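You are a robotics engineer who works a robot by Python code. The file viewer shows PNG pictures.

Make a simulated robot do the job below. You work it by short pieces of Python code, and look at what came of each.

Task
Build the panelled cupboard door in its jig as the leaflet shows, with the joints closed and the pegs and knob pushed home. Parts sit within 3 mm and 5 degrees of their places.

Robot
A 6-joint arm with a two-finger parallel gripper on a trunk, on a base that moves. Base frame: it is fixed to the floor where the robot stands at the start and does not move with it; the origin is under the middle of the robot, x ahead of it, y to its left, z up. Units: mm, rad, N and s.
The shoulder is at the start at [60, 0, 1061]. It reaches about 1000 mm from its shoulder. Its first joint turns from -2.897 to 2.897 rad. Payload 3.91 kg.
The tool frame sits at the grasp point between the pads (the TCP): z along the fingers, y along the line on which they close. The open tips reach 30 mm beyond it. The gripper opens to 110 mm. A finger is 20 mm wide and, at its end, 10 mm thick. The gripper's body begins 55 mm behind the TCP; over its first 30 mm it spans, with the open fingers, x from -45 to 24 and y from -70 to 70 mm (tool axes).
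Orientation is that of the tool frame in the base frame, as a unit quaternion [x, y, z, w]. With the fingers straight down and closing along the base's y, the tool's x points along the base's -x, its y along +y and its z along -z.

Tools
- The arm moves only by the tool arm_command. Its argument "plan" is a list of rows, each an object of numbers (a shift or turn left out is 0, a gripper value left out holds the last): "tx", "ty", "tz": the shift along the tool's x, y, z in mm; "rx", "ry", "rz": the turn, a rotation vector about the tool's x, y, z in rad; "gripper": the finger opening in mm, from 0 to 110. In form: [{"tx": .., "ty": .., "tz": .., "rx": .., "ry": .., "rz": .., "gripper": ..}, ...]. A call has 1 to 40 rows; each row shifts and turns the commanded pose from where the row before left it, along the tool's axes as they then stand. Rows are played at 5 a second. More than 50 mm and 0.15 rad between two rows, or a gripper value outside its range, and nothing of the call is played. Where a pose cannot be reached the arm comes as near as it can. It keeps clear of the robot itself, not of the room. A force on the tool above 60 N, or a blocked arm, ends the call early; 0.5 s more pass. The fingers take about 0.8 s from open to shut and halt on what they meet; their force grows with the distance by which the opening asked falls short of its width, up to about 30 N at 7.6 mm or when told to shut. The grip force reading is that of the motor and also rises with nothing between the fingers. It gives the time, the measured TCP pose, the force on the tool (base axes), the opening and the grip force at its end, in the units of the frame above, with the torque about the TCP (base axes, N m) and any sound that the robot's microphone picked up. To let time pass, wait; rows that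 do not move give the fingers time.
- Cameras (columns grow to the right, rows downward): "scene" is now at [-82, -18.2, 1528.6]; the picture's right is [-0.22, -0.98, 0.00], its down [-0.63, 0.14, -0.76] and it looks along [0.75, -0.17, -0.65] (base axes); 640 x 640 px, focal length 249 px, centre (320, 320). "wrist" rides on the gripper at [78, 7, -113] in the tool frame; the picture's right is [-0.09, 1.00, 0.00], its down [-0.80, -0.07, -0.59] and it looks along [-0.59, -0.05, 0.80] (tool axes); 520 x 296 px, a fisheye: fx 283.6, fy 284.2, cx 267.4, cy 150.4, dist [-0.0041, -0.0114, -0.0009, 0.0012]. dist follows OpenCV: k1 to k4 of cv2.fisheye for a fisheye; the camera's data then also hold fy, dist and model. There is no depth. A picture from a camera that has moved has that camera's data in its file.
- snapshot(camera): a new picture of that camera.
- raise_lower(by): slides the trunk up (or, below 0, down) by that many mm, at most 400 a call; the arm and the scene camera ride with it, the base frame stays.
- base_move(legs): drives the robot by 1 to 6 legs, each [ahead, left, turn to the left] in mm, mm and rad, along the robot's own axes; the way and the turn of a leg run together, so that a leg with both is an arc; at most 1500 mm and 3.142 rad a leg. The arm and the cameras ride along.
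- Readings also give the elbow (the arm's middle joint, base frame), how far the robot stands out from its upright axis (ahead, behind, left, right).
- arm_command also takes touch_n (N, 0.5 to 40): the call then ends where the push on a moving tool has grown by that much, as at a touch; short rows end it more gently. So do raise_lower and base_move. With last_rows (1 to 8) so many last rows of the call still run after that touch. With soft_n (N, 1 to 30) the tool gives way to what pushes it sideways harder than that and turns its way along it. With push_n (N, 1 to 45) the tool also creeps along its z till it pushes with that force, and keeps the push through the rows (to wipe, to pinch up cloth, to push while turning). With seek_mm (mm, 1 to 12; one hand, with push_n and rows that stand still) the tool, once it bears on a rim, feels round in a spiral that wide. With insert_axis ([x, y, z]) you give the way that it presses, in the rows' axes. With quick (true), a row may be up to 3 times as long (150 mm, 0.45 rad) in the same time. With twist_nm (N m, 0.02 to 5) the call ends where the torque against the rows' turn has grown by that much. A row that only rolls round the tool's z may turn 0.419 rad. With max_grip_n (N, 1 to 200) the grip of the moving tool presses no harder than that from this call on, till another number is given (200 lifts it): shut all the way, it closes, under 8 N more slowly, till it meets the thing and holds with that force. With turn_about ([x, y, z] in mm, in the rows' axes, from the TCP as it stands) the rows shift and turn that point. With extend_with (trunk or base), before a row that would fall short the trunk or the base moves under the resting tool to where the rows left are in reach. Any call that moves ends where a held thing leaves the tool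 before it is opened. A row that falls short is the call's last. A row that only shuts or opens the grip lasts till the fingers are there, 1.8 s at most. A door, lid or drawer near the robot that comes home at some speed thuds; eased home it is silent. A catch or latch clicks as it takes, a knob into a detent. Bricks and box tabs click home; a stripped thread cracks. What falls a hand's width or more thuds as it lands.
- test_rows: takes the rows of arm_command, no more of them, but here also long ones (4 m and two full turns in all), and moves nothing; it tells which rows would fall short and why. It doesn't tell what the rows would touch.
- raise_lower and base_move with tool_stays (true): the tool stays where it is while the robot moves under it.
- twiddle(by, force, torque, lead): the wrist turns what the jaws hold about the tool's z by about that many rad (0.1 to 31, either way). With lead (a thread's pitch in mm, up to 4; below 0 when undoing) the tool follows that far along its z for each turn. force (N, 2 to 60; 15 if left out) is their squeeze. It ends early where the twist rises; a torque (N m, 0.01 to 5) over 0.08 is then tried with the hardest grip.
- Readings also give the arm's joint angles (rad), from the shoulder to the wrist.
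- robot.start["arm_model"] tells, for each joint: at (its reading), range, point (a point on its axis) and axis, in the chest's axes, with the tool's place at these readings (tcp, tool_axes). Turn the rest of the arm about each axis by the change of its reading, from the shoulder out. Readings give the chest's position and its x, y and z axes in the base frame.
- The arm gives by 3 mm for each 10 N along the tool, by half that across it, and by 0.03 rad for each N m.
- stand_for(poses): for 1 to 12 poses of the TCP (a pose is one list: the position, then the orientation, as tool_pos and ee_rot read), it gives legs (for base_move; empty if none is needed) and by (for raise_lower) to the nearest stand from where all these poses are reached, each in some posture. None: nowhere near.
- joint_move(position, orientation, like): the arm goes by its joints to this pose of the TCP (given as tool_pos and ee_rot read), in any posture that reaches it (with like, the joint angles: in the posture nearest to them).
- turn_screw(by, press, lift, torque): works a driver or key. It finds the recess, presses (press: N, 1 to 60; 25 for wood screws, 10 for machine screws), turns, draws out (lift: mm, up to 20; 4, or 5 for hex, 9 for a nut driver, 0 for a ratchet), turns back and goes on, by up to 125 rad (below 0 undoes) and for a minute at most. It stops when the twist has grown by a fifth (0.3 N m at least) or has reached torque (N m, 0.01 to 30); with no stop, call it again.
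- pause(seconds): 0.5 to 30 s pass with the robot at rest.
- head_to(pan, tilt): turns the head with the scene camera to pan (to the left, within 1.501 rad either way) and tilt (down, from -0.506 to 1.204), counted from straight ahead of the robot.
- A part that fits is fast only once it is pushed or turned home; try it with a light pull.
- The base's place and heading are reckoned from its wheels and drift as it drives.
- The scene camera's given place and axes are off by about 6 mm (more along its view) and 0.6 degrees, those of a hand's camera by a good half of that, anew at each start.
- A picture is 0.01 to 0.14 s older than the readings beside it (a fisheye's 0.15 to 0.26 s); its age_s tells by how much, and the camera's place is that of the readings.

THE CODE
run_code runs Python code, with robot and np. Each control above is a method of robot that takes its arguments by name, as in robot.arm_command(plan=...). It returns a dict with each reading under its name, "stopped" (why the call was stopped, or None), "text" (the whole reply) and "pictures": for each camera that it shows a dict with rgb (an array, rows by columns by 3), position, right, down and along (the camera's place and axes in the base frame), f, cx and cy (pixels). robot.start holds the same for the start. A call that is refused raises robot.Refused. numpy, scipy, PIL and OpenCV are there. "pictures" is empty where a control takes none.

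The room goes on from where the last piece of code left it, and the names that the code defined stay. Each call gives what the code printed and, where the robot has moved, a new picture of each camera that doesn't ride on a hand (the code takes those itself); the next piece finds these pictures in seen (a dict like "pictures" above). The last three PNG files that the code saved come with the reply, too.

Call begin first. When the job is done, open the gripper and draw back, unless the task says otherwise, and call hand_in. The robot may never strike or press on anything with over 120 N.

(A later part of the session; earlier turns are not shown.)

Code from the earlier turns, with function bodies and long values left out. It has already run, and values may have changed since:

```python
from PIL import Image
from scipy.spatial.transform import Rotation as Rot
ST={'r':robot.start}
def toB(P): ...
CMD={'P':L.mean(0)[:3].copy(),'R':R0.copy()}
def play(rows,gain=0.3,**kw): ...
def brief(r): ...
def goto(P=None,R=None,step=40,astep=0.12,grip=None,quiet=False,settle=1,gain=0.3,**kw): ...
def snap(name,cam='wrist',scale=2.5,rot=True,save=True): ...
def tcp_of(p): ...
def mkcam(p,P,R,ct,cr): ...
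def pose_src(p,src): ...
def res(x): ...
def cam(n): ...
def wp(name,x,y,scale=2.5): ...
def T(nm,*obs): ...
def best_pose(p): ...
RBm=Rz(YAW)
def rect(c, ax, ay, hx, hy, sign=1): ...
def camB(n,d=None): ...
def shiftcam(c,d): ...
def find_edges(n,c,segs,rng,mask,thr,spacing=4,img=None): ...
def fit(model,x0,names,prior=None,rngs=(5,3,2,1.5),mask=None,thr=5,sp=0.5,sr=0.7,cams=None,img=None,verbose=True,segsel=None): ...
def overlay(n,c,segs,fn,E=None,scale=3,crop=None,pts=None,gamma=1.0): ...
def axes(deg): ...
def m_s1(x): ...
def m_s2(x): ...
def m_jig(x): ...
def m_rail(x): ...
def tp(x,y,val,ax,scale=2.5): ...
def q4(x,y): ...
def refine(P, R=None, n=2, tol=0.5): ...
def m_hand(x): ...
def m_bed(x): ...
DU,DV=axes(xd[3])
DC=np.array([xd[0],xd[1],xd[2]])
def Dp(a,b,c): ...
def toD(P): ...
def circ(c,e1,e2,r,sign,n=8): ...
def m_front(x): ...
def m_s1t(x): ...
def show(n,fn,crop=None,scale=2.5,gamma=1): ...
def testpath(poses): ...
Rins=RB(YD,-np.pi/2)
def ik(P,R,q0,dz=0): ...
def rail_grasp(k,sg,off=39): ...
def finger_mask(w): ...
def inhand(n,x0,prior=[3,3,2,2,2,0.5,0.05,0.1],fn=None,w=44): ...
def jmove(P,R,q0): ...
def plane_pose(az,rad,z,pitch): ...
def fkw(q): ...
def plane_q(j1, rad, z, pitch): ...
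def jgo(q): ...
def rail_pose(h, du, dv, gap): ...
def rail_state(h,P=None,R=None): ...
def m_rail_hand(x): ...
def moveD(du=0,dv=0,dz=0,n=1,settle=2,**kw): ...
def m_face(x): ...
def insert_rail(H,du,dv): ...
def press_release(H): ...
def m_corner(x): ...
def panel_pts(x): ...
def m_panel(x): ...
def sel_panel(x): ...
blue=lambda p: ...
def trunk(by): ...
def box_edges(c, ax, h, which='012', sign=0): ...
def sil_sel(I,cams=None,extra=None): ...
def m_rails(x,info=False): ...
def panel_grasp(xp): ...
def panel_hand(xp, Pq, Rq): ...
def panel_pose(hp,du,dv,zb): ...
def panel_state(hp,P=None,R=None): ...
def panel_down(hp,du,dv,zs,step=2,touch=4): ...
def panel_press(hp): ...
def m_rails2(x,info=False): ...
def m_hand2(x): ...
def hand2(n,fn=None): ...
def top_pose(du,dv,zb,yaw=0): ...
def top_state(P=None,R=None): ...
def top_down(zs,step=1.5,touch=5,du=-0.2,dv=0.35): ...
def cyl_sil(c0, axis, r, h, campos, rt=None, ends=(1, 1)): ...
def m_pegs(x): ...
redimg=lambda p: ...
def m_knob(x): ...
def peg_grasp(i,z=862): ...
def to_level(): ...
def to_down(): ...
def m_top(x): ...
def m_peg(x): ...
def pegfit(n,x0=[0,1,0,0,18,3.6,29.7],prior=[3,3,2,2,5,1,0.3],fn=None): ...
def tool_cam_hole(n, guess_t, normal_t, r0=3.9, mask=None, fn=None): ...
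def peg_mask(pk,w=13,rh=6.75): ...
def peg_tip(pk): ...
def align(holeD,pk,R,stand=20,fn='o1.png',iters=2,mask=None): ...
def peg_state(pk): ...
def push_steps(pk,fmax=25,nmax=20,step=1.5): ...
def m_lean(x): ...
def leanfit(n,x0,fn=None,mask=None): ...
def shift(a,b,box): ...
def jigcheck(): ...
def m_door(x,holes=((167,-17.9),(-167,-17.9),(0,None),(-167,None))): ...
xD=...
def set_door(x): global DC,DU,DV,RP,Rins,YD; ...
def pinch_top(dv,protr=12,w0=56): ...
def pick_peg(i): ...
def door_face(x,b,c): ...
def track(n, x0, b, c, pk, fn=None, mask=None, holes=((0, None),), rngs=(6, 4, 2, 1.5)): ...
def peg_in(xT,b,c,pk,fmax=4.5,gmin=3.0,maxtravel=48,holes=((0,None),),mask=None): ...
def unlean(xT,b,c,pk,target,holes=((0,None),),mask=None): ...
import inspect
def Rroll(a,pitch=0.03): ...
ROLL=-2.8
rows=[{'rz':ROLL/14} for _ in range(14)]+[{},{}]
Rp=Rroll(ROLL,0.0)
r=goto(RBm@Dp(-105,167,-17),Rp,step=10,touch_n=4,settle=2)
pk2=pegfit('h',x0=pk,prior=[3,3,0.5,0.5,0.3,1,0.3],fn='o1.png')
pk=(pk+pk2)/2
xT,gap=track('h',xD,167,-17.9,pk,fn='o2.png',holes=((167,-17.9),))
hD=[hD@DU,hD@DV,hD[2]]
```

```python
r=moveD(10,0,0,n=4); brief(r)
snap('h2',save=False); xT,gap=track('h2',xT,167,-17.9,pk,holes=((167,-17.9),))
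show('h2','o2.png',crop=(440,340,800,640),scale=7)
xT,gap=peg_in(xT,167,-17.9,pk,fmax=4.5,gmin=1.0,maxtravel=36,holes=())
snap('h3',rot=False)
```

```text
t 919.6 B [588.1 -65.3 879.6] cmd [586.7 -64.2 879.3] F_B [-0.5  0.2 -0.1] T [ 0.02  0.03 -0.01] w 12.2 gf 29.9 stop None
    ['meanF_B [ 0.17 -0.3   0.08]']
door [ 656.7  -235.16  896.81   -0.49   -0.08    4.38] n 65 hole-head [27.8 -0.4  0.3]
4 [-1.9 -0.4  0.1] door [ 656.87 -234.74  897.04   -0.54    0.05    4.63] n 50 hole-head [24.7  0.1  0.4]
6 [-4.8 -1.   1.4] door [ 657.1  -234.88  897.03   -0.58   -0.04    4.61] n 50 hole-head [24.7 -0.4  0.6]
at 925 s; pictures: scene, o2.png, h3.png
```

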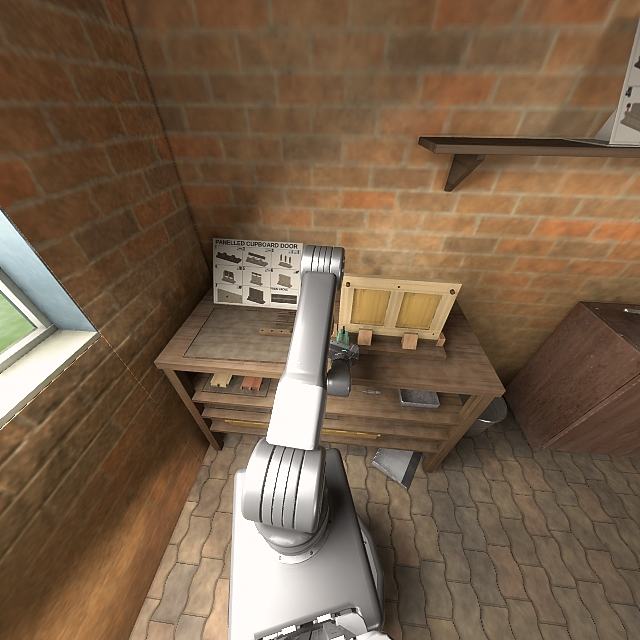

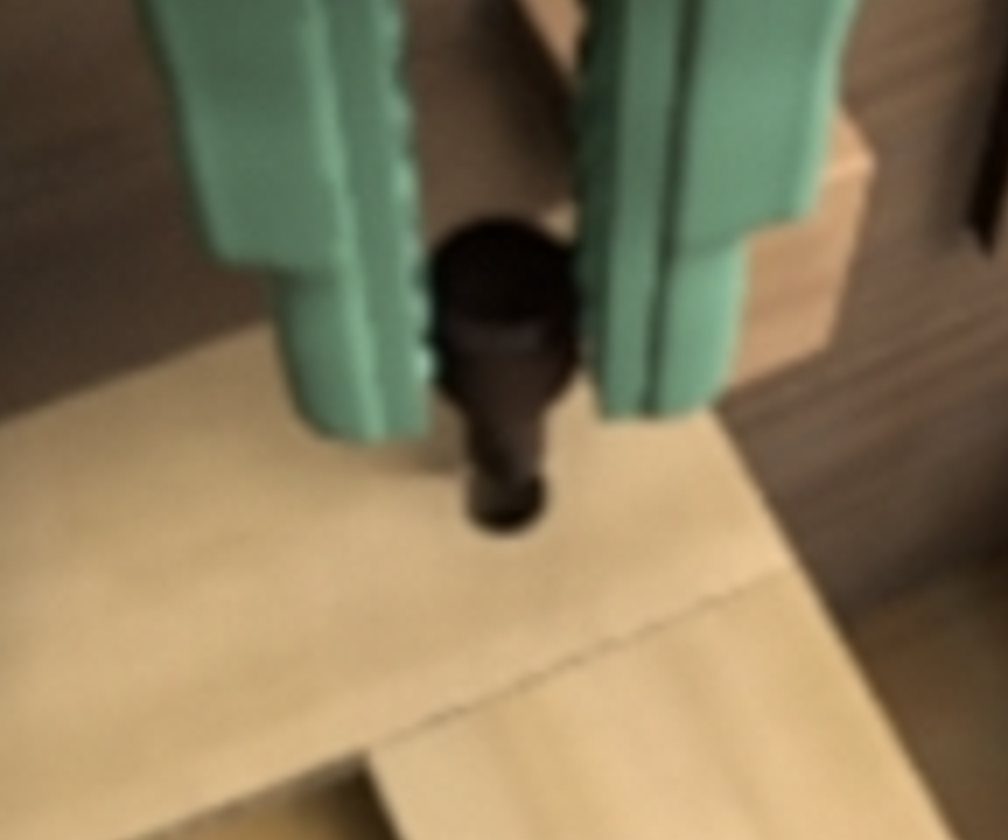

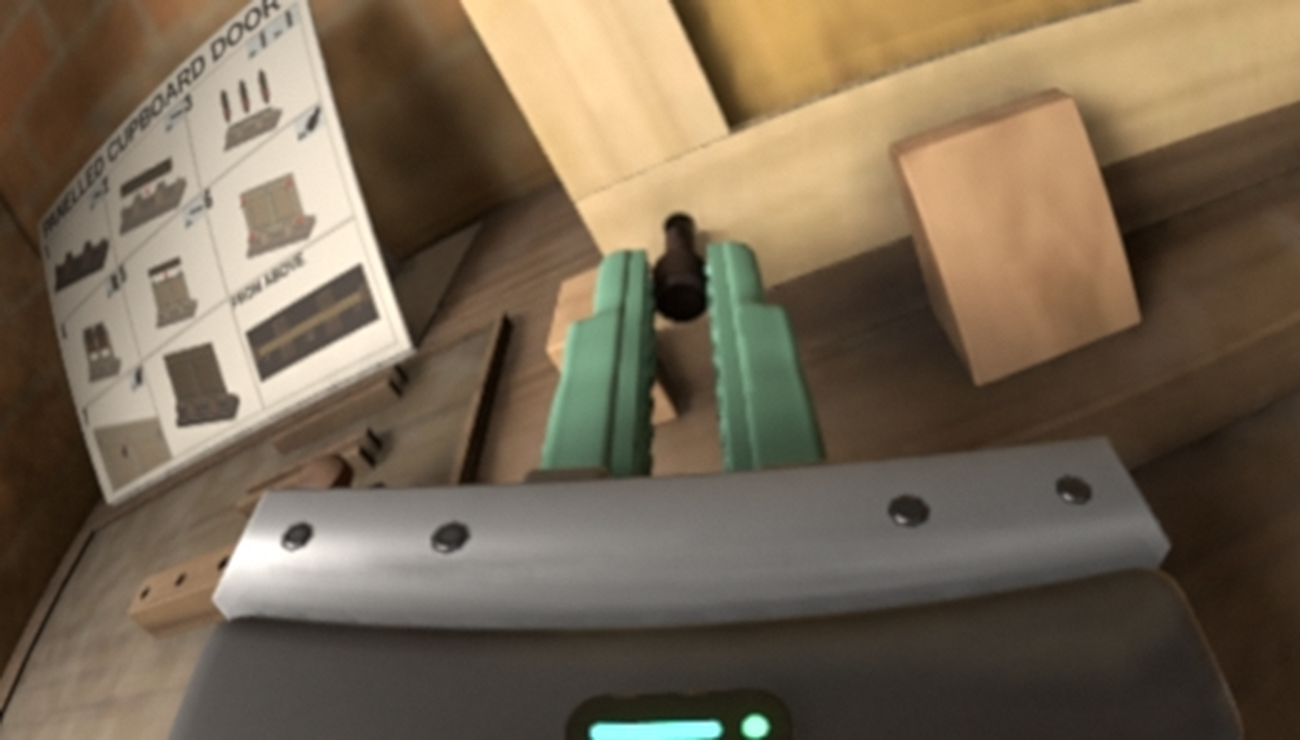

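```python
r=moveD(-5,-0.5,1.3,n=2); brief(r)
snap('h2',save=False); xT,gap=track('h2',xT,167,-17.9,pk,holes=())
xT,gap=peg_in(xT,167,-17.9,pk,fmax=4.0,gmin=1.0,maxtravel=36,holes=())
snap('h3',rot=False)
```

```text
t 926.0 B [588.2 -65.6 880.3] cmd [587.7 -64.8 880.6] F_B [-0.2 -0.3 -0.1] T [-0.01 -0.    0.  ] w 12.2 gf 30.5 stop None
    ['meanF_B [-0.16  0.21 -0.18]']
door [ 656.56 -234.67  897.06   -0.66    0.01    4.81] n 50 hole-head [27.5  0.5  0.2]
4 [-0.  -0.   0.1] door [ 657.55 -234.55  897.25   -0.4    -0.33    4.17] n 50 hole-head [24.2  0.3 -1.1]
8 [-0.7 -1.4  0.7] door [ 656.81 -234.59  897.12   -0.63    0.1     4.83] n 51 hole-head [19.2  0.2 -0.6]
12 [-1.   0.3  1.9] door [ 656.57 -234.85  896.97   -0.76    0.24    5.08] n 51 hole-head [15.8  0.6 -0.4]
16 [-3.6  0.1  1.1] door [ 657.73 -234.5   897.29   -0.52   -0.03    4.61] n 50 hole-head [13.3  0.4  0. ]
18 [-4.4  0.5  1.2] door [ 656.9  -235.23  896.85   -0.8     0.17    5.05] n 49 hole-head [11.8  0.2 -0.2]
at 939 s; pictures: scene, h3.png
```

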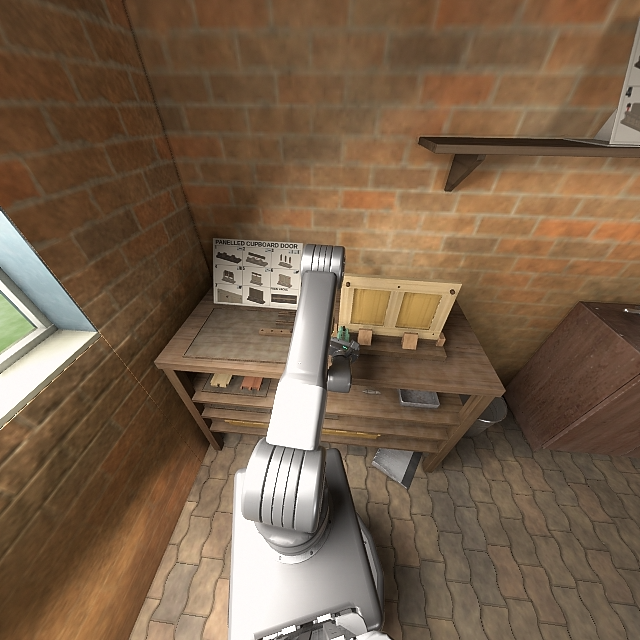

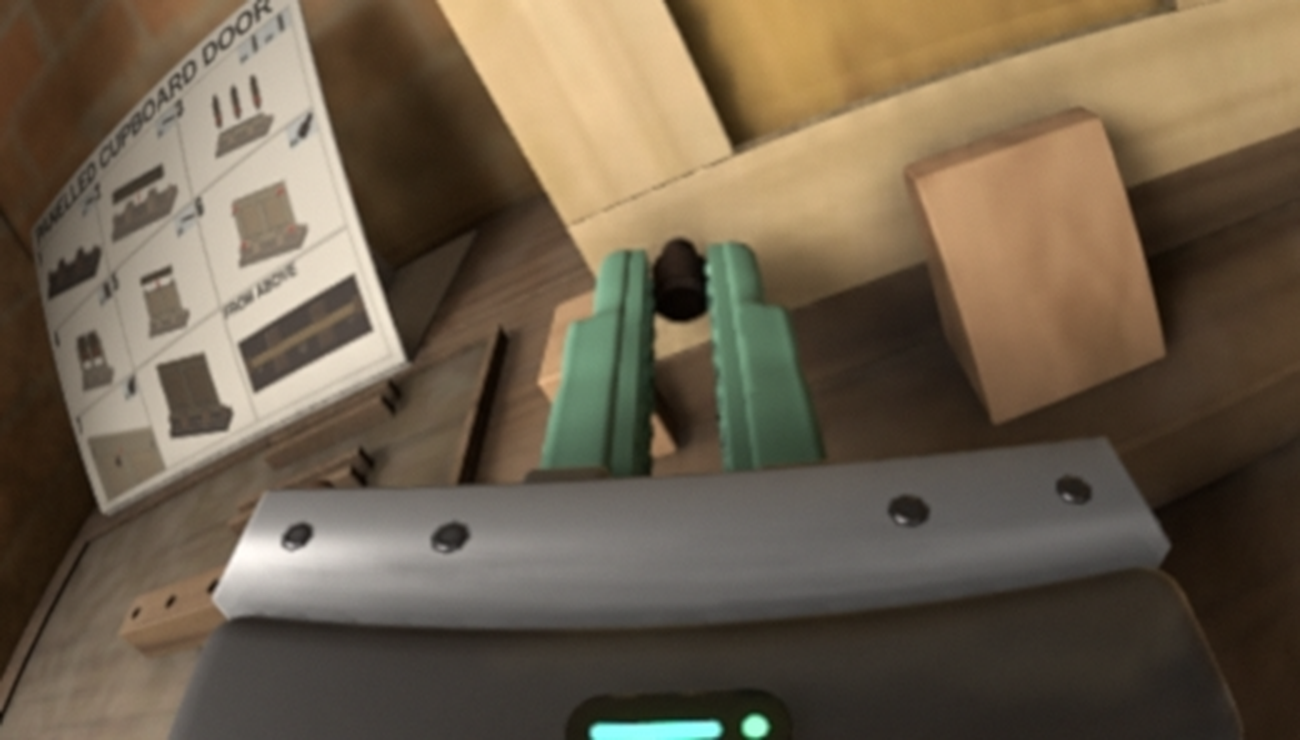

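```python
def peg_in2(xT,b,c,pk,fmax=5.3,gmin=1.0,maxtravel=20,holes=(),mask=None,st=1.5,k=0.25):
    tot=0; F=toB(ST['r'].get('mean force',[0,0,0]))
    while tot<maxtravel:
        dv=float(np.clip(k*F[1],-.5,.5)) if abs(F[1])>0.7 else 0; dz=float(np.clip(k*F[2],-.5,.5)) if abs(F[2])>0.7 else 0
        r=moveD(st,dv,dz,n=2,settle=3); tot+=st; F=toB(r['mean force'])
        print(tot,F.round(1),toB(r['tool_pos']).round(1),end=' ')
        snap('h2',save=False); xT,gap=track('h2',xT,b,c,pk,holes=holes,mask=mask)
        if -F[0]>fmax or gap<gmin or r['stopped']: break
    return xT,gap
xT,gap=peg_in2(xT,167,-17.9,pk,maxtravel=15)
snap('h3',rot=False)
```

```text
1.5 [-2.8  0.3 -0.5] [606.2 -66.7 881.1] door [ 657.37 -235.37  896.86   -0.68   -0.07    4.69] n 49 hole-head [10.2  0.2 -0.5]
3.0 [-3.2 -1.1 -0.7] [607.5 -65.6 880.8] door [ 656.81 -235.02  896.94   -0.63   -0.07    4.66] n 51 hole-head [ 8.  -0.  -0.4]
4.5 [-4.1 -0.  -1. ] [609.1 -65.6 881.2] door [ 657.66 -234.87  897.13   -0.63   -0.1     4.67] n 50 hole-head [ 6.9  0.3 -0.8]
6.0 [-1.1 -0.1 -1.3] [611.3 -65.1 882.1] door [ 657.03 -234.89  897.02   -0.54   -0.18    4.47] n 50 hole-head [ 3.9  0.2 -1.2]
7.5 [-3.  -1.6  2.1] [611.7 -65.7 881.5] door [ 656.01 -234.88  896.91   -0.61   -0.18    4.54] n 49 hole-head [ 2.7  0.2 -0.6]
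9.0 [-5.4  0.1  2.6] [612.1 -65.8 881.4] door [ 656.88 -235.05  896.94   -0.69    0.02    4.79] n 48 hole-head [ 3.   0.5 -1. ]
at 950 s; pictures: scene, h3.png
```

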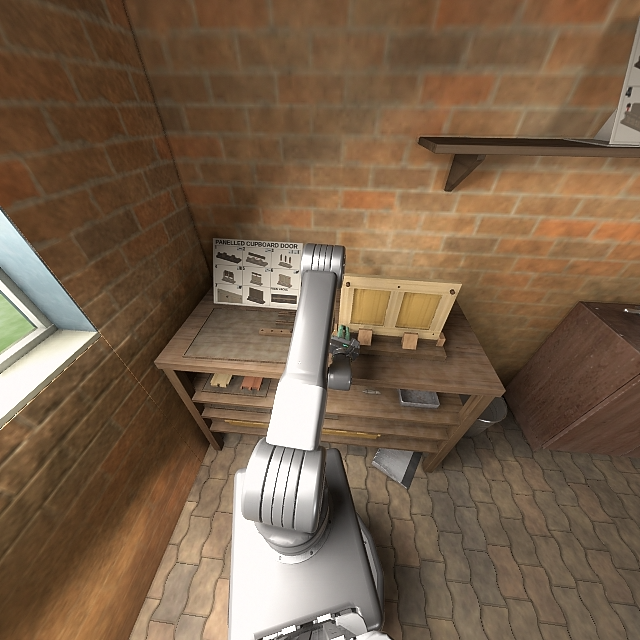

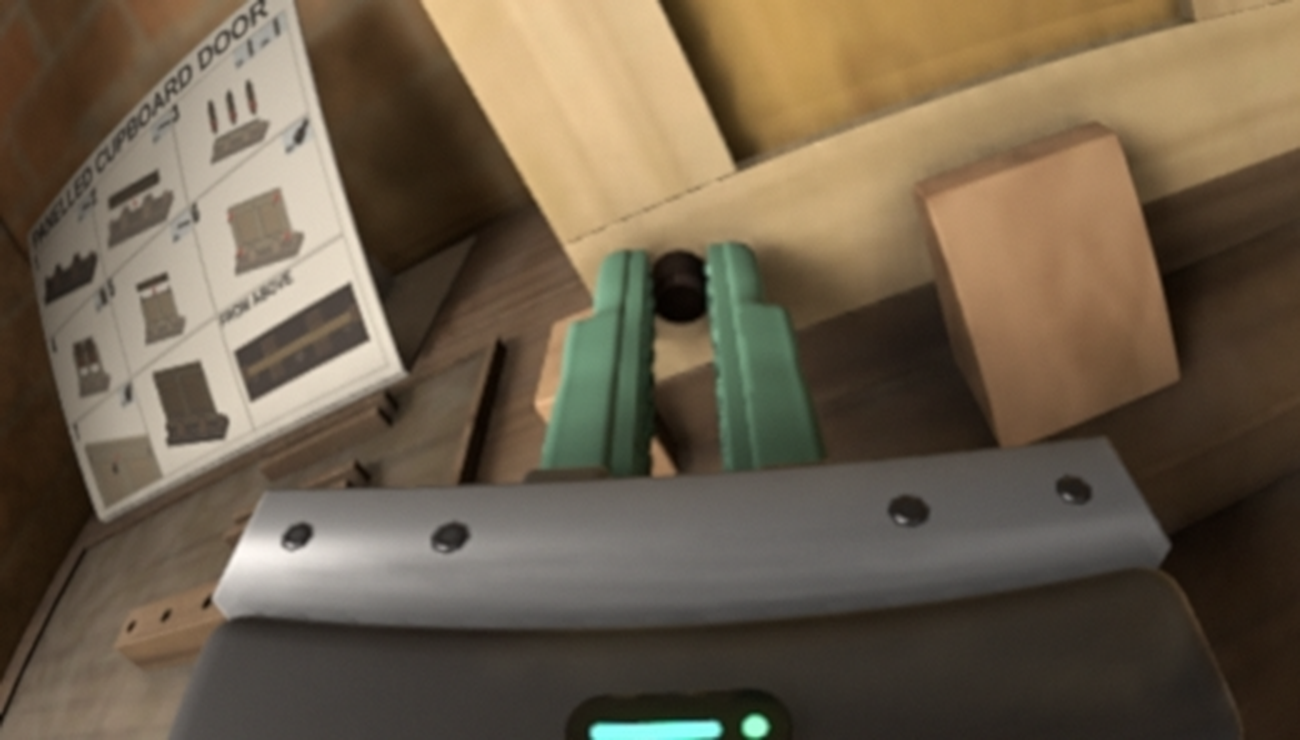

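```python
for i in range(5):
    r=moveD(-1.5,0,0.2 if i<2 else 0,n=2,settle=3); F=toB(r['mean force']); print(i,F.round(1),toB(r['tool_pos']).round(1),end=' ')
    snap('h2',save=False); xT,gap=track('h2',xT,167,-17.9,pk,holes=())
    if F[0]>4 or gap>5.5: break
```

```text
0 [-0.8  0.6 -0.3] [613.2 -65.6 881.7] door [ 656.81 -234.88  897.04   -0.62   -0.3     4.51] n 49 hole-head [ 2.8  1.  -1.2]
1 [0.5 1.6 0.2] [612.  -66.7 881.5] door [ 656.58 -234.89  896.98   -0.66   -0.08    4.7 ] n 49 hole-head [ 3.5  1.  -1.2]
2 [-0.1  0.  -0.1] [611.5 -65.9 881.2] door [ 656.62 -235.08  896.92   -0.74   -0.1     4.78] n 49 hole-head [ 4.5  0.6 -1.2]
3 [ 0.2 -0.   0.1] [609.6 -66.2 882.8] door [ 656.55 -234.79  897.03   -0.82    0.21    5.13] n 49 hole-head [ 6.5  1.1 -1.6]
at 956 s; pictures: scene
```

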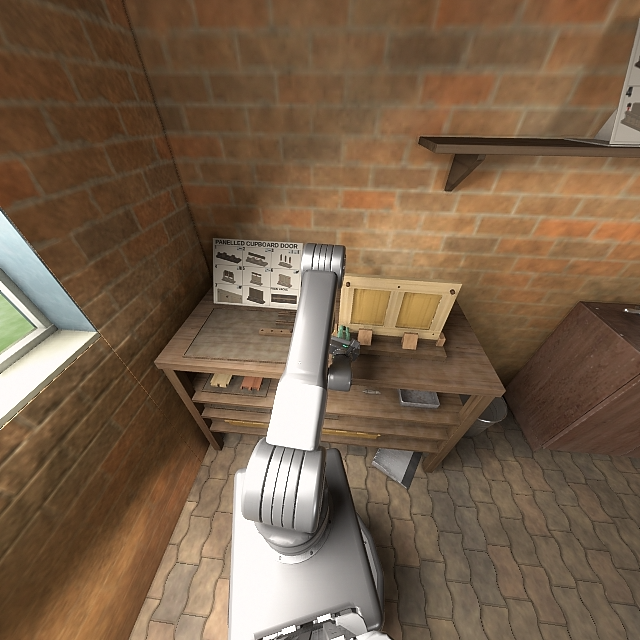

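```python
xT,gap=peg_in2(xT,167,-17.9,pk,fmax=3.8,maxtravel=7.5)
r=moveD(-0.8,0,0,n=1); brief(r)
r=play([{'gripper':20},{},{},{}],gain=0); brief(r)
r=moveD(-20,0,0,n=4); 
r=moveD(-35,0,10,n=3); brief(r)
snap('h3',rot=False)
```

```text
1.5 [0.1 0.1 0.1] [609.6 -65.3 880.8] door [ 656.09 -234.95  896.87   -0.62   -0.01    4.66] n 50 hole-head [ 4.8  0.2 -1.2]
3.0 [ 0.1  0.6 -0.2] [612.6 -66.2 883.1] door [ 656.98 -234.68  897.15   -0.63   -0.26    4.57] n 49 hole-head [ 3.5  0.8 -1.6]
4.5 [-2.7  0.5  0.2] [612.4 -66.8 881.7] door [ 656.73 -234.76  897.09   -0.74   -0.09    4.83] n 49 hole-head [ 3.   1.1 -1.3]
6.0 [-4.9  0.8  0.6] [612.5 -66.8 881.7] door [ 657.03 -234.81  897.12   -0.75   -0.17    4.79] n 50 hole-head [ 2.8  1.2 -1.4]
t 963.3 B [612.8 -66.5 882.2] cmd [613.9 -65.8 881.4] F_B [-4.4 -1.9 -1.3] T [ 0.01  0.06 -0.04] w 12.2 gf 29.6 stop None
    ['meanF_B [-4.97 -0.62 -1.34]']
t 965.1 B [613.7 -66.6 882.1] cmd [613.9 -65.8 881.4] F_B [-0.1 -0.1  0.1] T [ 0.04 -0.02  0.01] w 20.2 gf 0.0 stop None
    ['meanF_B [ 0.24  0.07 -0.19]']
t 967.5 B [558.9 -64.6 892.2] cmd [558.9 -65.1 891.4] F_B [ 1.  -0.5 -0.1] T [-0.03  0.    0.  ] w 20.2 gf 0.0 stop None
    ['meanF_B [ 0.03 -0.18  0.56]']
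at 968 s; pictures: scene, h3.png
```

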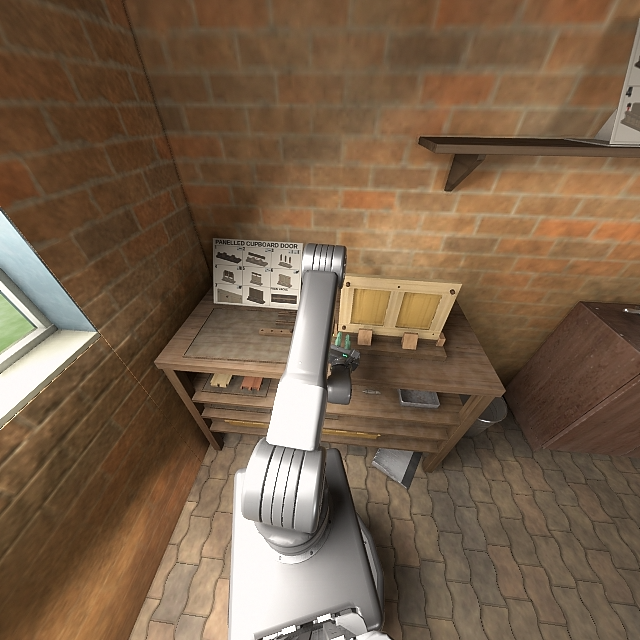

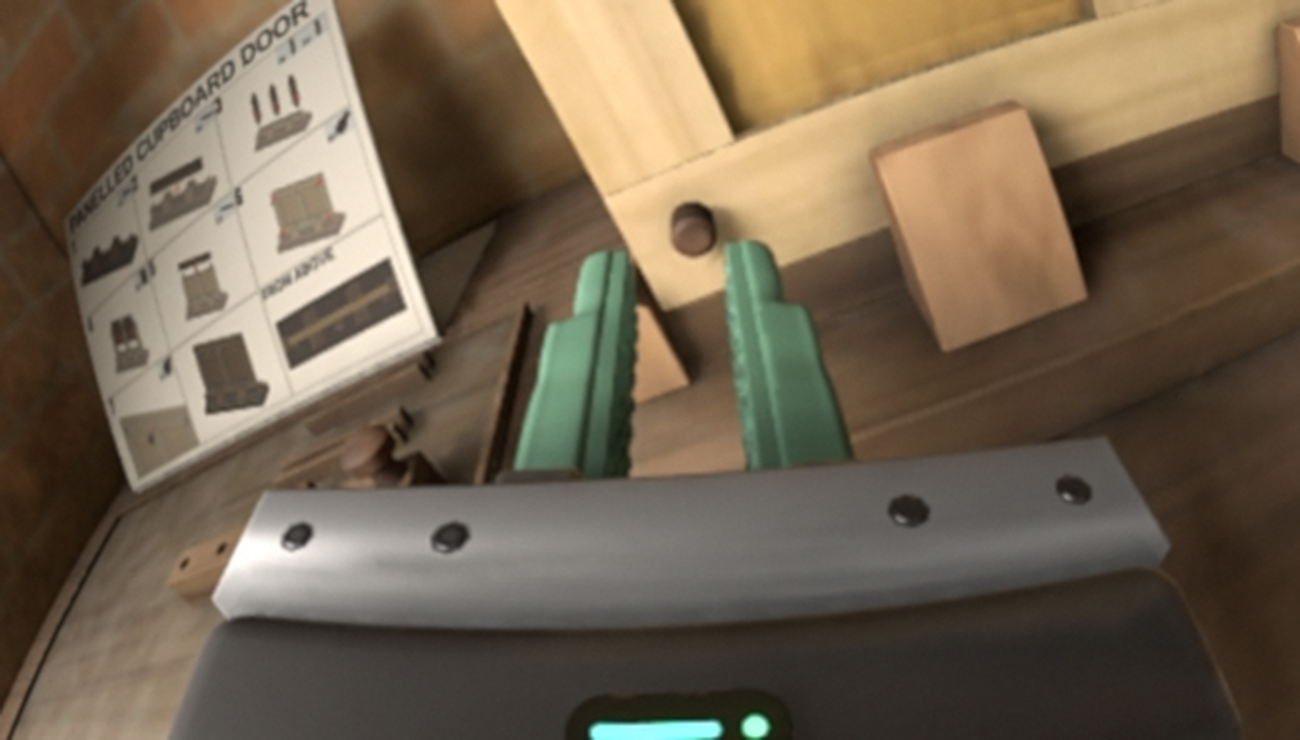

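```python
r=goto(RBm@Dp(-105,167,175),Rp,step=40,grip=24)
refine(RBm@Dp(-70,167,175)-Rp@np.array([0.5,1.2,0]),Rp,2)
snap('h3',rot=False)
mk=finger_mask(24)
pk0=np.array([0.5,1.2,0,0,18,3.5,31.])
xU,gap=track('h3',xT,167,177.5,pk0,fn='o2.png',mask=mk,holes=((0,None),))
```

```text
t 969.7 B [ 551.5  -65.7 1075.4] cmd [ 552.7  -65.6 1075.3] F_B [-0.   0.4  0.9] T [ 0.04  0.01 -0.03] w 24.4 gf 0.0 stop None
err B [-0.39 -0.35 -0.15] rot mrad [ 0.5 -3.  -1. ]
door [ 656.94 -234.24  897.32   -0.76   -0.09    3.98] n 119 hole-head [29.2  0.   0.5]
at 972 s; pictures: scene, h3.png, o2.png
```

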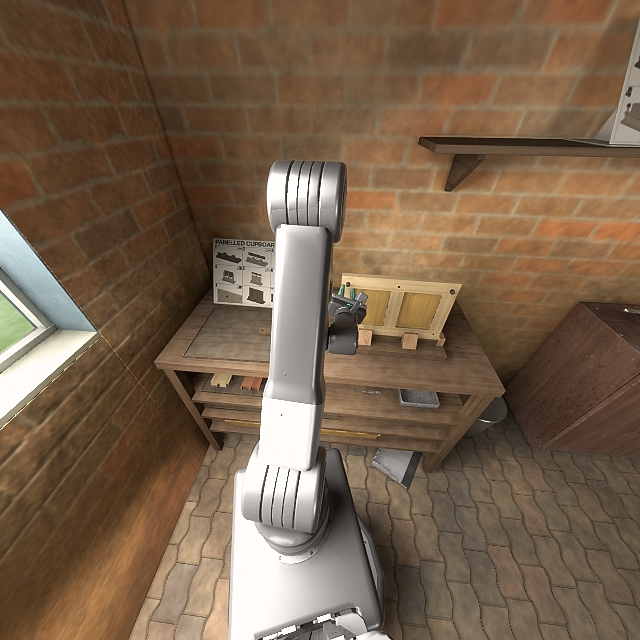

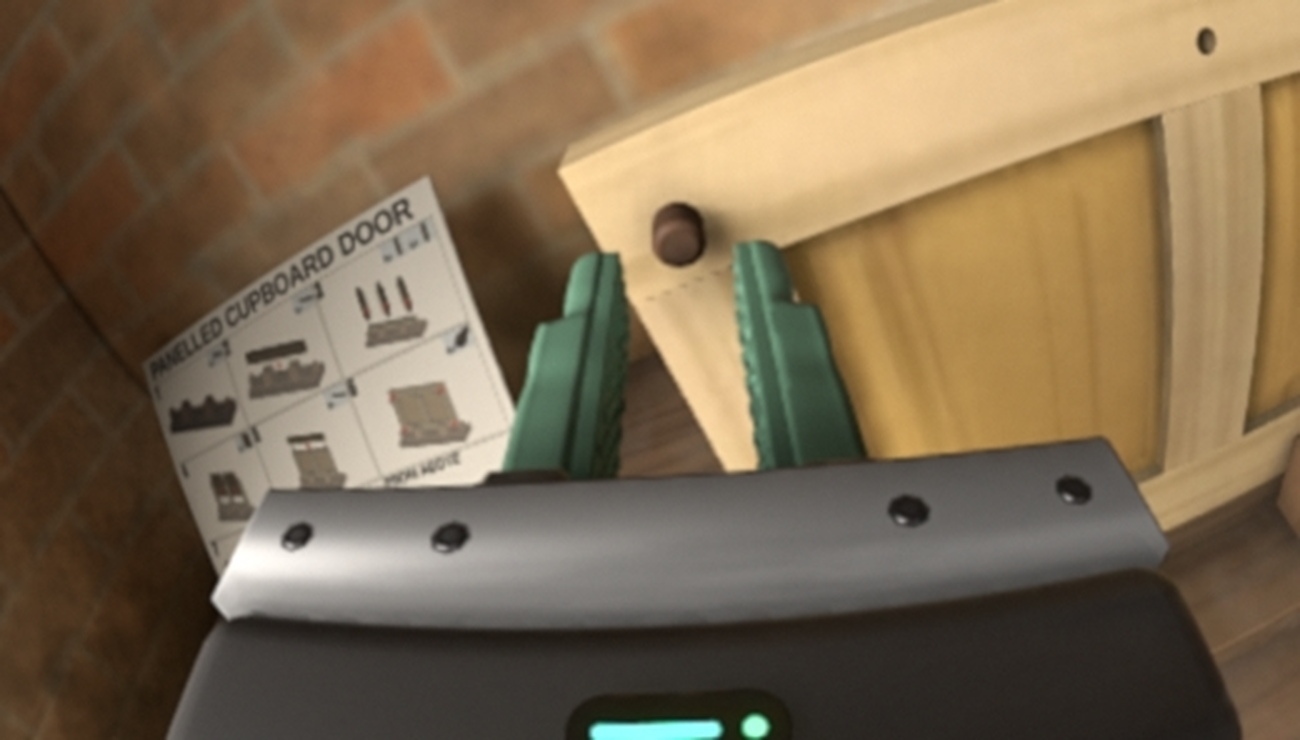

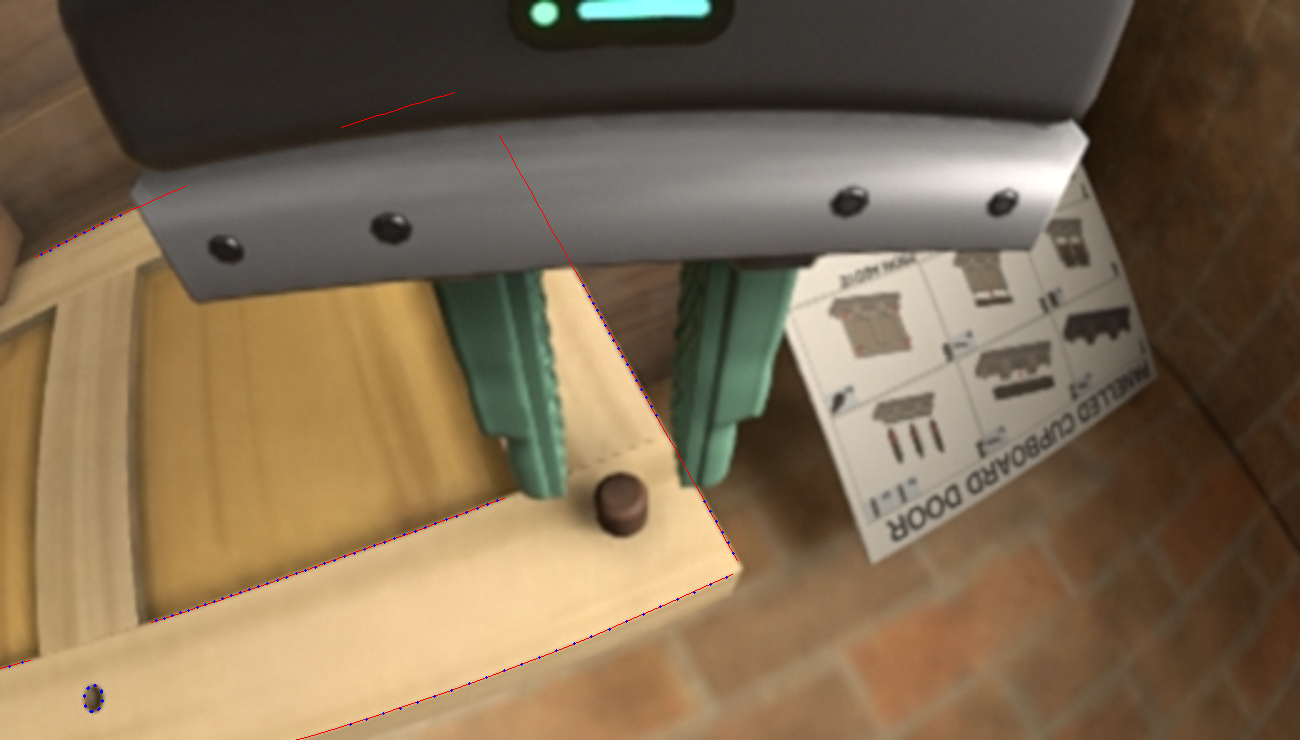

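```python
r=moveD(25.5,-0.6,1.5,n=8,touch_n=2.5); brief(r)
snap('h2',save=False); xU,gap=track('h2',xU,167,177.5,pk0,mask=mk)
r=play([{'gripper':17},{},{}],gain=0)
r=play([{'gripper':0},{},{},{},{}],gain=0); brief(r)
snap('h4',save=False); xU,gap0=track('h4',xU,167,177.5,pk0)
for i in range(4):
    r=moveD(-1.5,0,0,n=2,settle=3); F=toB(r['mean force']); print(i,F.round(1),toB(r['tool_pos']).round(1),end=' ')
    snap('h2',save=False); xU,gap=track('h2',xU,167,177.5,pk0)
    if F[0]>3 or gap>gap0+3: break
snap('h3',rot=False)
```

```text
t 973.8 B [ 613.9  -66.2 1077. ] cmd [ 613.5  -65.8 1076.7] F_B [-0.1  0.5  0.3] T [-0.   -0.03 -0.04] w 24.4 gf 0.0 stop None
    ['meanF_B [-0.09  0.08  0.16]']
door [ 657.08 -233.5   897.34   -0.74   -0.13    6.35] n 117 hole-head [ 3.2  1.3 -0.9]
t 977.1 B [ 614.2  -66.1 1077.3] cmd [ 613.5  -65.8 1076.7] F_B [1.  0.9 0.4] T [-0.04  0.05  0.01] w 12.8 gf 29.7 stop None
    ['meanF_B [ 0.16 -0.   -0.09]']
door [ 656.59 -233.64  897.19   -0.71   -0.04    5.47] n 115 hole-head [ 2.9  0.9 -0.9]
0 [ 0.3 -0.2  0.1] [ 612.6  -67.5 1077.8] door [ 656.77 -234.42  897.1    -0.39   -0.2     5.92] n 115 hole-head [ 3.   0.9 -0.9]
1 [0.2 0.7 0.3] [ 609.6  -67.3 1077.6] door [ 656.29 -233.55  897.12   -0.35   -0.67    8.04] n 114 hole-head [ 3.2  1.  -1.1]
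2 [-0.   0.1 -0. ] [ 610.3  -66.9 1077.7] door [ 656.62 -234.13  897.3    -0.19   -0.79    5.48] n 114 hole-head [ 3.2  0.9 -1.1]
3 [0.8 0.6 0.1] [ 607.6  -66.9 1077.8] door [ 656.21 -233.84  897.01   -0.4    -1.03    7.68] n 114 hole-head [ 4.4  1.1 -1.4]
at 985 s; pictures: scene, h3.png
```

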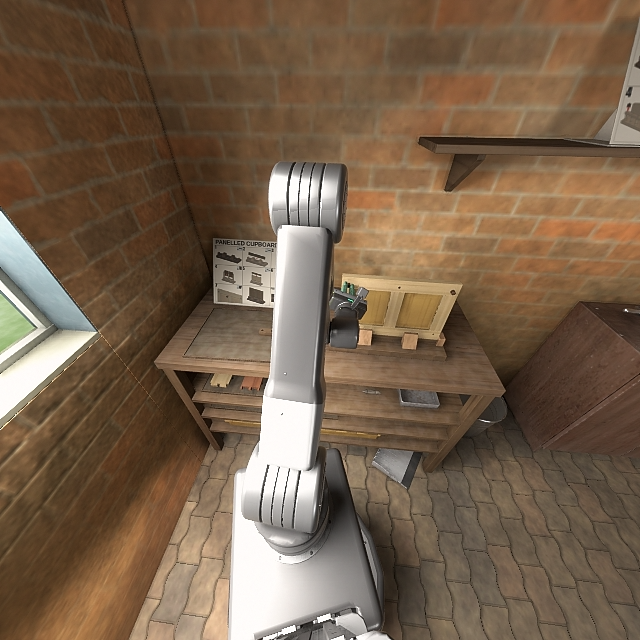

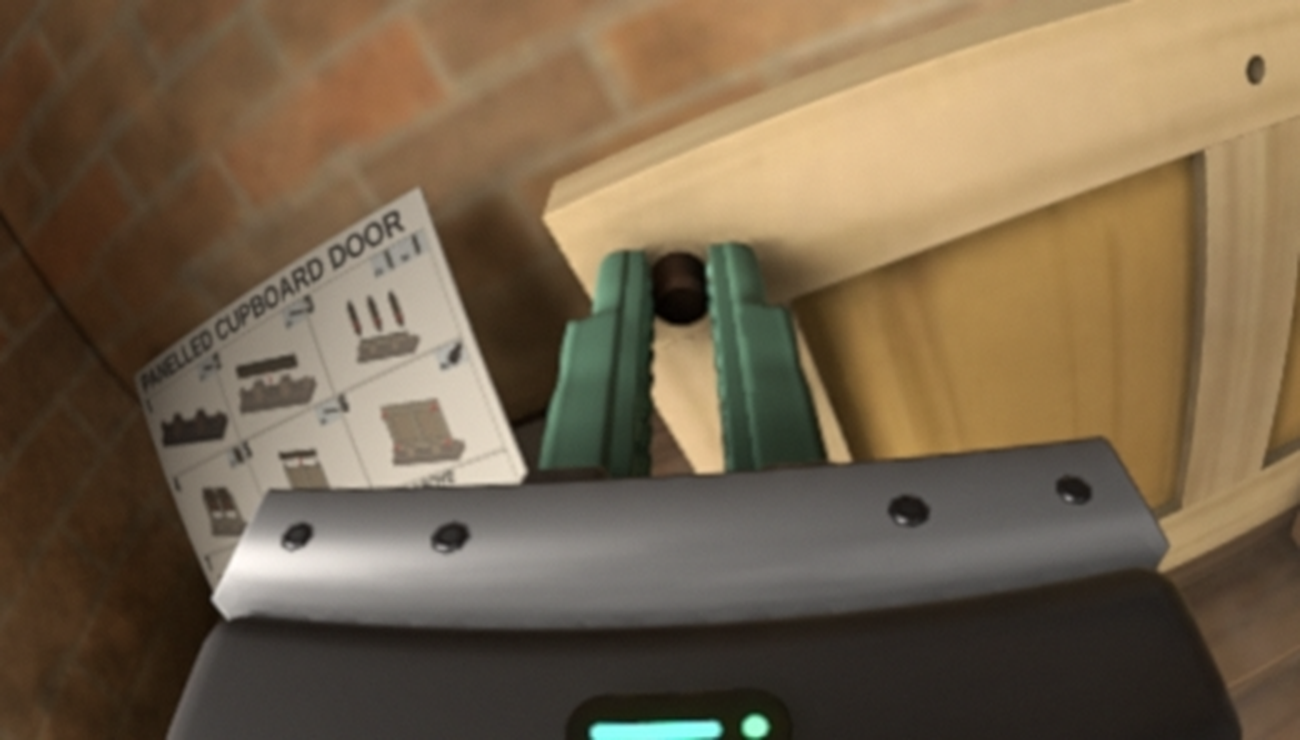

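```python
for i in range(2):
    r=moveD(-1.5,0,0,n=2,settle=3); F=toB(r['mean force']); print(i,F.round(1),toB(r['tool_pos']).round(1),end=' ')
    snap('h2',save=False); xU,gap=track('h2',xU,167,177.5,pk0)
    if F[0]>3 or gap>gap0+2.5: break
a=show('n1',None,crop=(440,340,840,640),scale=6);b=show('n2',None,crop=(440,340,840,640),scale=6)
im=Image.new('RGB',(a.width*2,a.height)); im.paste(a,(0,0)); im.paste(b,(a.width,0)); im.save('o1.png')
```

```text
0 [0.4 0.3 0.3] [ 606.6  -67.4 1077.9] door [ 656.54 -234.18  897.34   -0.33   -1.16    4.87] n 114 hole-head [ 5.1  1.  -1.3]
1 [ 0.1  1.  -1.5] [ 605.5  -67.7 1078.3] door [ 656.27 -234.48  897.48   -0.23   -0.86    7.07] n 115 hole-head [ 7.5  0.9 -1.3]
at 988 s; pictures: scene, o1.png
```

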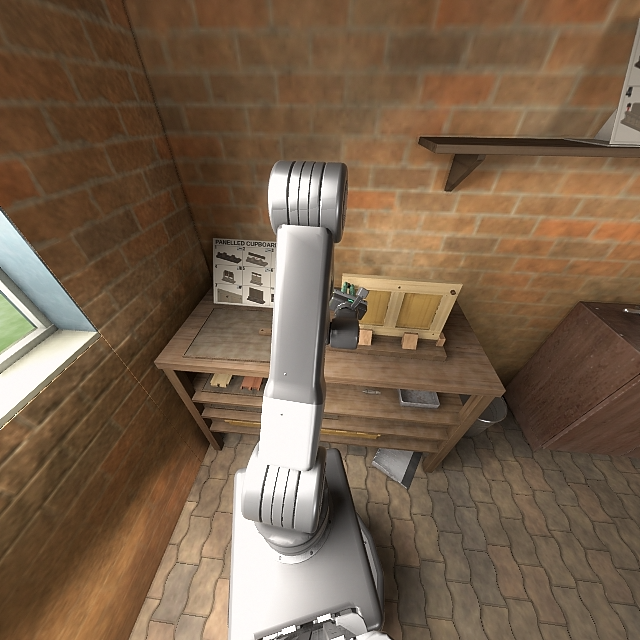

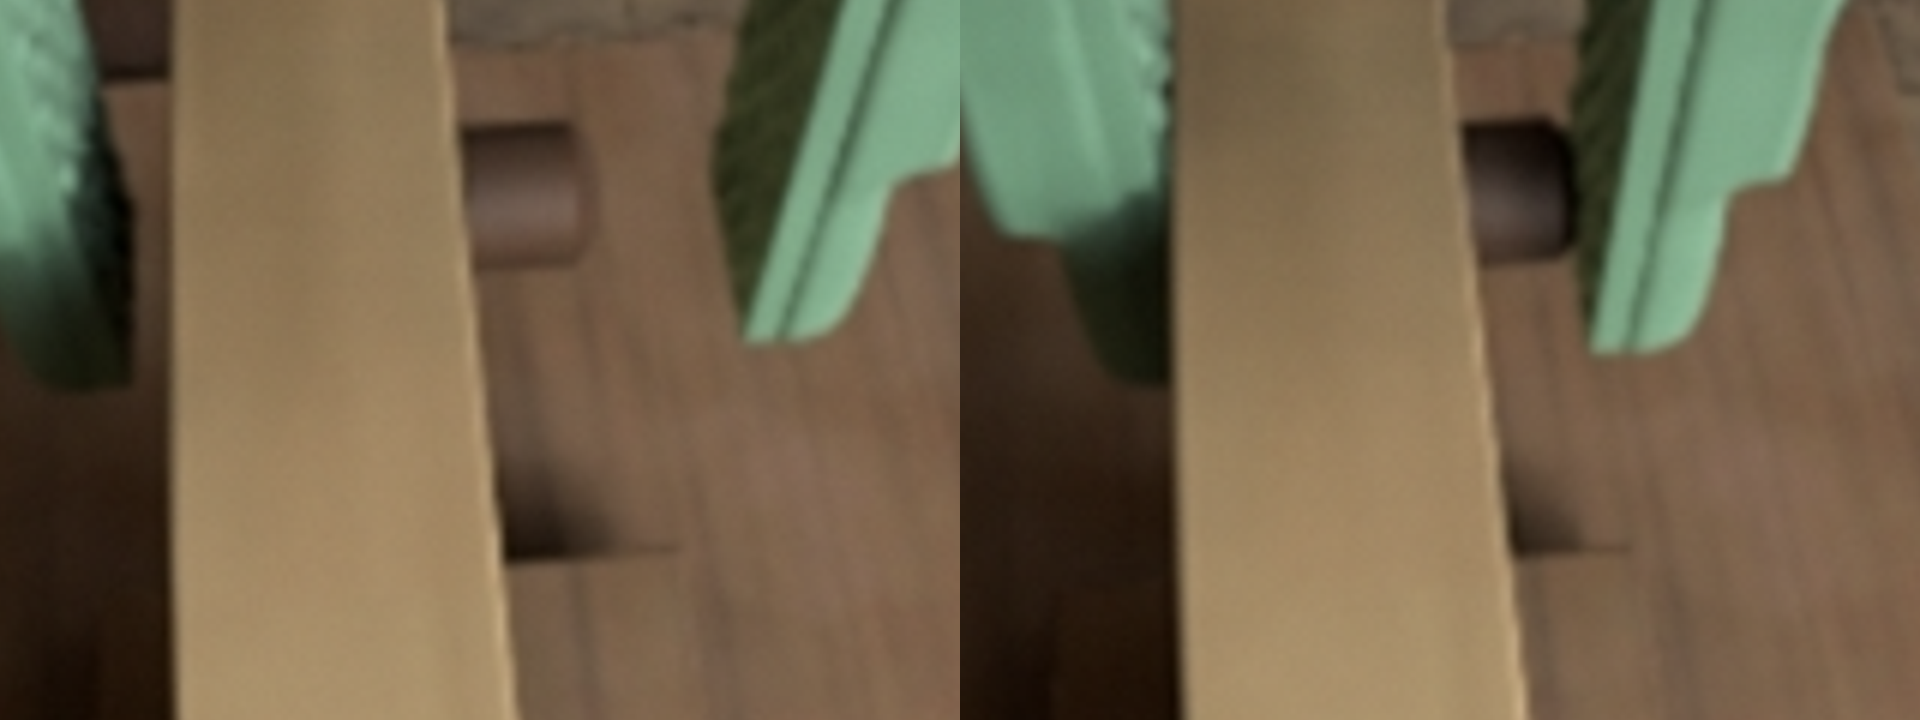

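```python
def lean_mm(x): return (door_face(x,167,177.5)-door_face(xD,167,177.5))@DU
for i in range(10):
    F=toB(ST['r']['mean force']); dv=float(np.clip(.25*F[1],-.4,.4)) if abs(F[1])>0.7 else 0; dz=float(np.clip(.25*F[2],-.4,.4)) if abs(F[2])>0.7 else 0
    r=moveD(1.5,dv,dz,n=2,settle=3); F=toB(r['mean force']); print(i,F.round(1),toB(r['tool_pos']).round(1),end=' ')
    snap('h2',save=False); xU,gap=track('h2',xU,167,177.5,pk0); print('   lean mm',round(lean_mm(xU),1))
    if -F[0]>3 or (gap<3.3 and lean_mm(xU)>0.5): break
```

```text
0 [-0.1  0.6  0.1] [ 605.   -66.5 1078.6] door [ 656.49 -233.87  896.9    -0.11   -0.55    7.62] n 115 hole-head [ 7.4  0.9 -1.3]
   lean mm -2.9
1 [-0.  -0.3 -0.3] [ 607.7  -66.5 1078.3] door [ 657.14 -233.89  897.16   -0.27   -0.23    6.4 ] n 115 hole-head [ 7.3  0.8 -1.2]
   lean mm -0.8
2 [-0.3  0.4 -0.5] [ 609.5  -67.2 1078. ] door [ 656.87 -234.12  897.14   -0.52    0.1     7.73] n 116 hole-head [ 7.3  0.9 -1.2]
   lean mm 0.7
3 [-0.   0.1 -0.1] [ 611.8  -67.  1078.6] door [ 657.62 -233.28  897.39   -0.61    0.2     8.44] n 115 hole-head [ 7.2  0.9 -1.2]
   lean mm 2.0
4 [-0.2 -0.8  0.2] [ 612.9  -66.4 1078.2] door [ 657.39 -234.1   897.43   -0.71    0.52    7.47] n 115 hole-head [ 6.5  0.3 -1. ]
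   lean mm 3.0
5 [-0.4  0.5  0. ] [ 614.6  -66.2 1077.7] door [ 657.74 -233.66  897.54   -0.78    0.72    7.8 ] n 116 hole-head [ 5.9  0.6 -1. ]
   lean mm 4.2
6 [-0.2  0.2  0.2] [ 614.7  -66.3 1077.7] door [ 658.02 -233.68  897.54   -0.79    0.71    7.73] n 116 hole-head [ 5.9  0.6 -1. ]
   lean mm 4.5
7 [-0.5  0.2  0. ] [ 616.3  -66.2 1078.7] door [ 658.35 -233.44  897.81   -0.7     1.2     7.97] n 118 hole-head [ 5.8  0.5 -0.8]
   lean mm 6.1
8 [-0.6  0.4  0. ] [ 618.   -66.  1078.3] door [ 657.9  -233.86  897.44   -0.83    1.66    7.2 ] n 118 hole-head [ 6.   0.6 -0.9]
   lean mm 7.5
9 [-1.  -0.7  2.6] [ 617.7  -65.9 1078.3] door [ 658.56 -233.83  897.43   -0.69    1.86    6.34] n 116 hole-head [ 6.1  0.5 -0.8]
   lean mm 8.3
at 1004 s; pictures: scene
```

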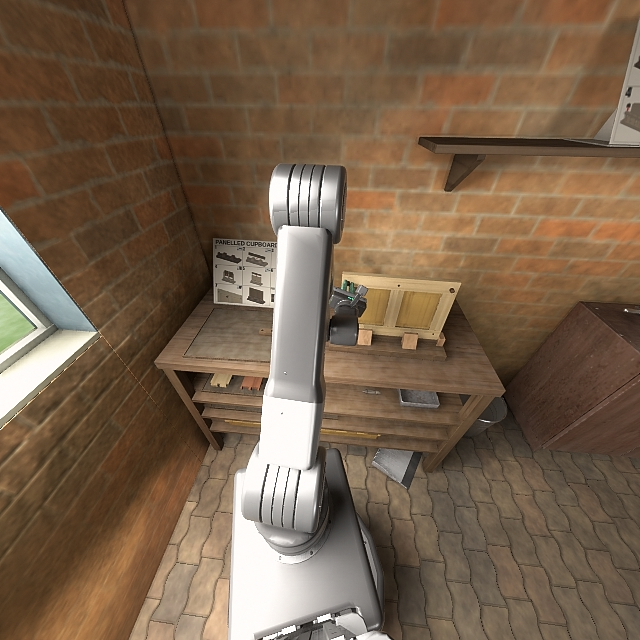

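```python
for i in range(8):
    e=lean_mm(xU)
    if e<1.2: break
    r=moveD(-min(2.5,e-0.5),0,0.2 if i==0 else 0,n=2,settle=3); F=toB(r['mean force']); print(i,F.round(1),toB(r['tool_pos']).round(1),end=' ')
    snap('h2',save=False); xU,gap=track('h2',xU,167,177.5,pk0); print('   lean mm',round(lean_mm(xU),1))
r=play([{'gripper':26},{},{},{}],gain=0); brief(r)
r=moveD(-20,0,0,n=4); r=moveD(-40,0,0,n=2); brief(r)
snap('h3',rot=False); xU,gap=track('h3',xU,167,177.5,pk0,mask=finger_mask(26)); print(lean_mm(xU))
```

```text
0 [-0.4  0.7  0.2] [ 617.   -66.3 1078.3] door [ 657.82 -234.15  897.9    -0.81    1.64    5.19] n 117 hole-head [ 6.1  0.6 -0.9]
   lean mm 7.3
1 [-0.   0.3 -0.3] [ 614.   -66.5 1078.9] door [ 657.5  -233.78  897.59   -0.85    0.62    6.36] n 117 hole-head [ 6.   1.  -1.1]
   lean mm 3.9
2 [-0.3  0.4 -0.1] [ 612.4  -67.9 1078.4] door [ 656.73 -235.22  897.52   -0.84    0.38    7.71] n 117 hole-head [ 6.1  1.  -1.2]
   lean mm 2.3
3 [-0.   0.5  0.1] [ 608.4  -66.5 1077.9] door [ 656.25 -234.01  897.1    -0.29    0.02    6.58] n 115 hole-head [ 6.   0.8 -1.3]
   lean mm -0.9
t 1011.3 B [ 611.   -67.6 1078.3] cmd [ 610.2  -65.6 1076.5] F_B [ 0.   0.3 -0.4] T [-0.06  0.01  0.  ] w 25.8 gf 0.1 stop None
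    ['meanF_B [ 0.16 -0.02 -0.36]']
t 1013.6 B [ 549.5  -69.7 1079.4] cmd [ 550.2  -64.8 1076.5] F_B [-0.6  0.2 -0.1] T [-0.01 -0.01 -0.03] w 25.8 gf 0.0 stop None
    ['meanF_B [-0.3   0.01 -0.03]']
door [ 656.98 -234.64  897.15   -0.27   -0.1     6.67] n 126 hole-head [66.3  4.  -3.2]
-0.5700073907963209
at 1014 s; pictures: scene, h3.png
```

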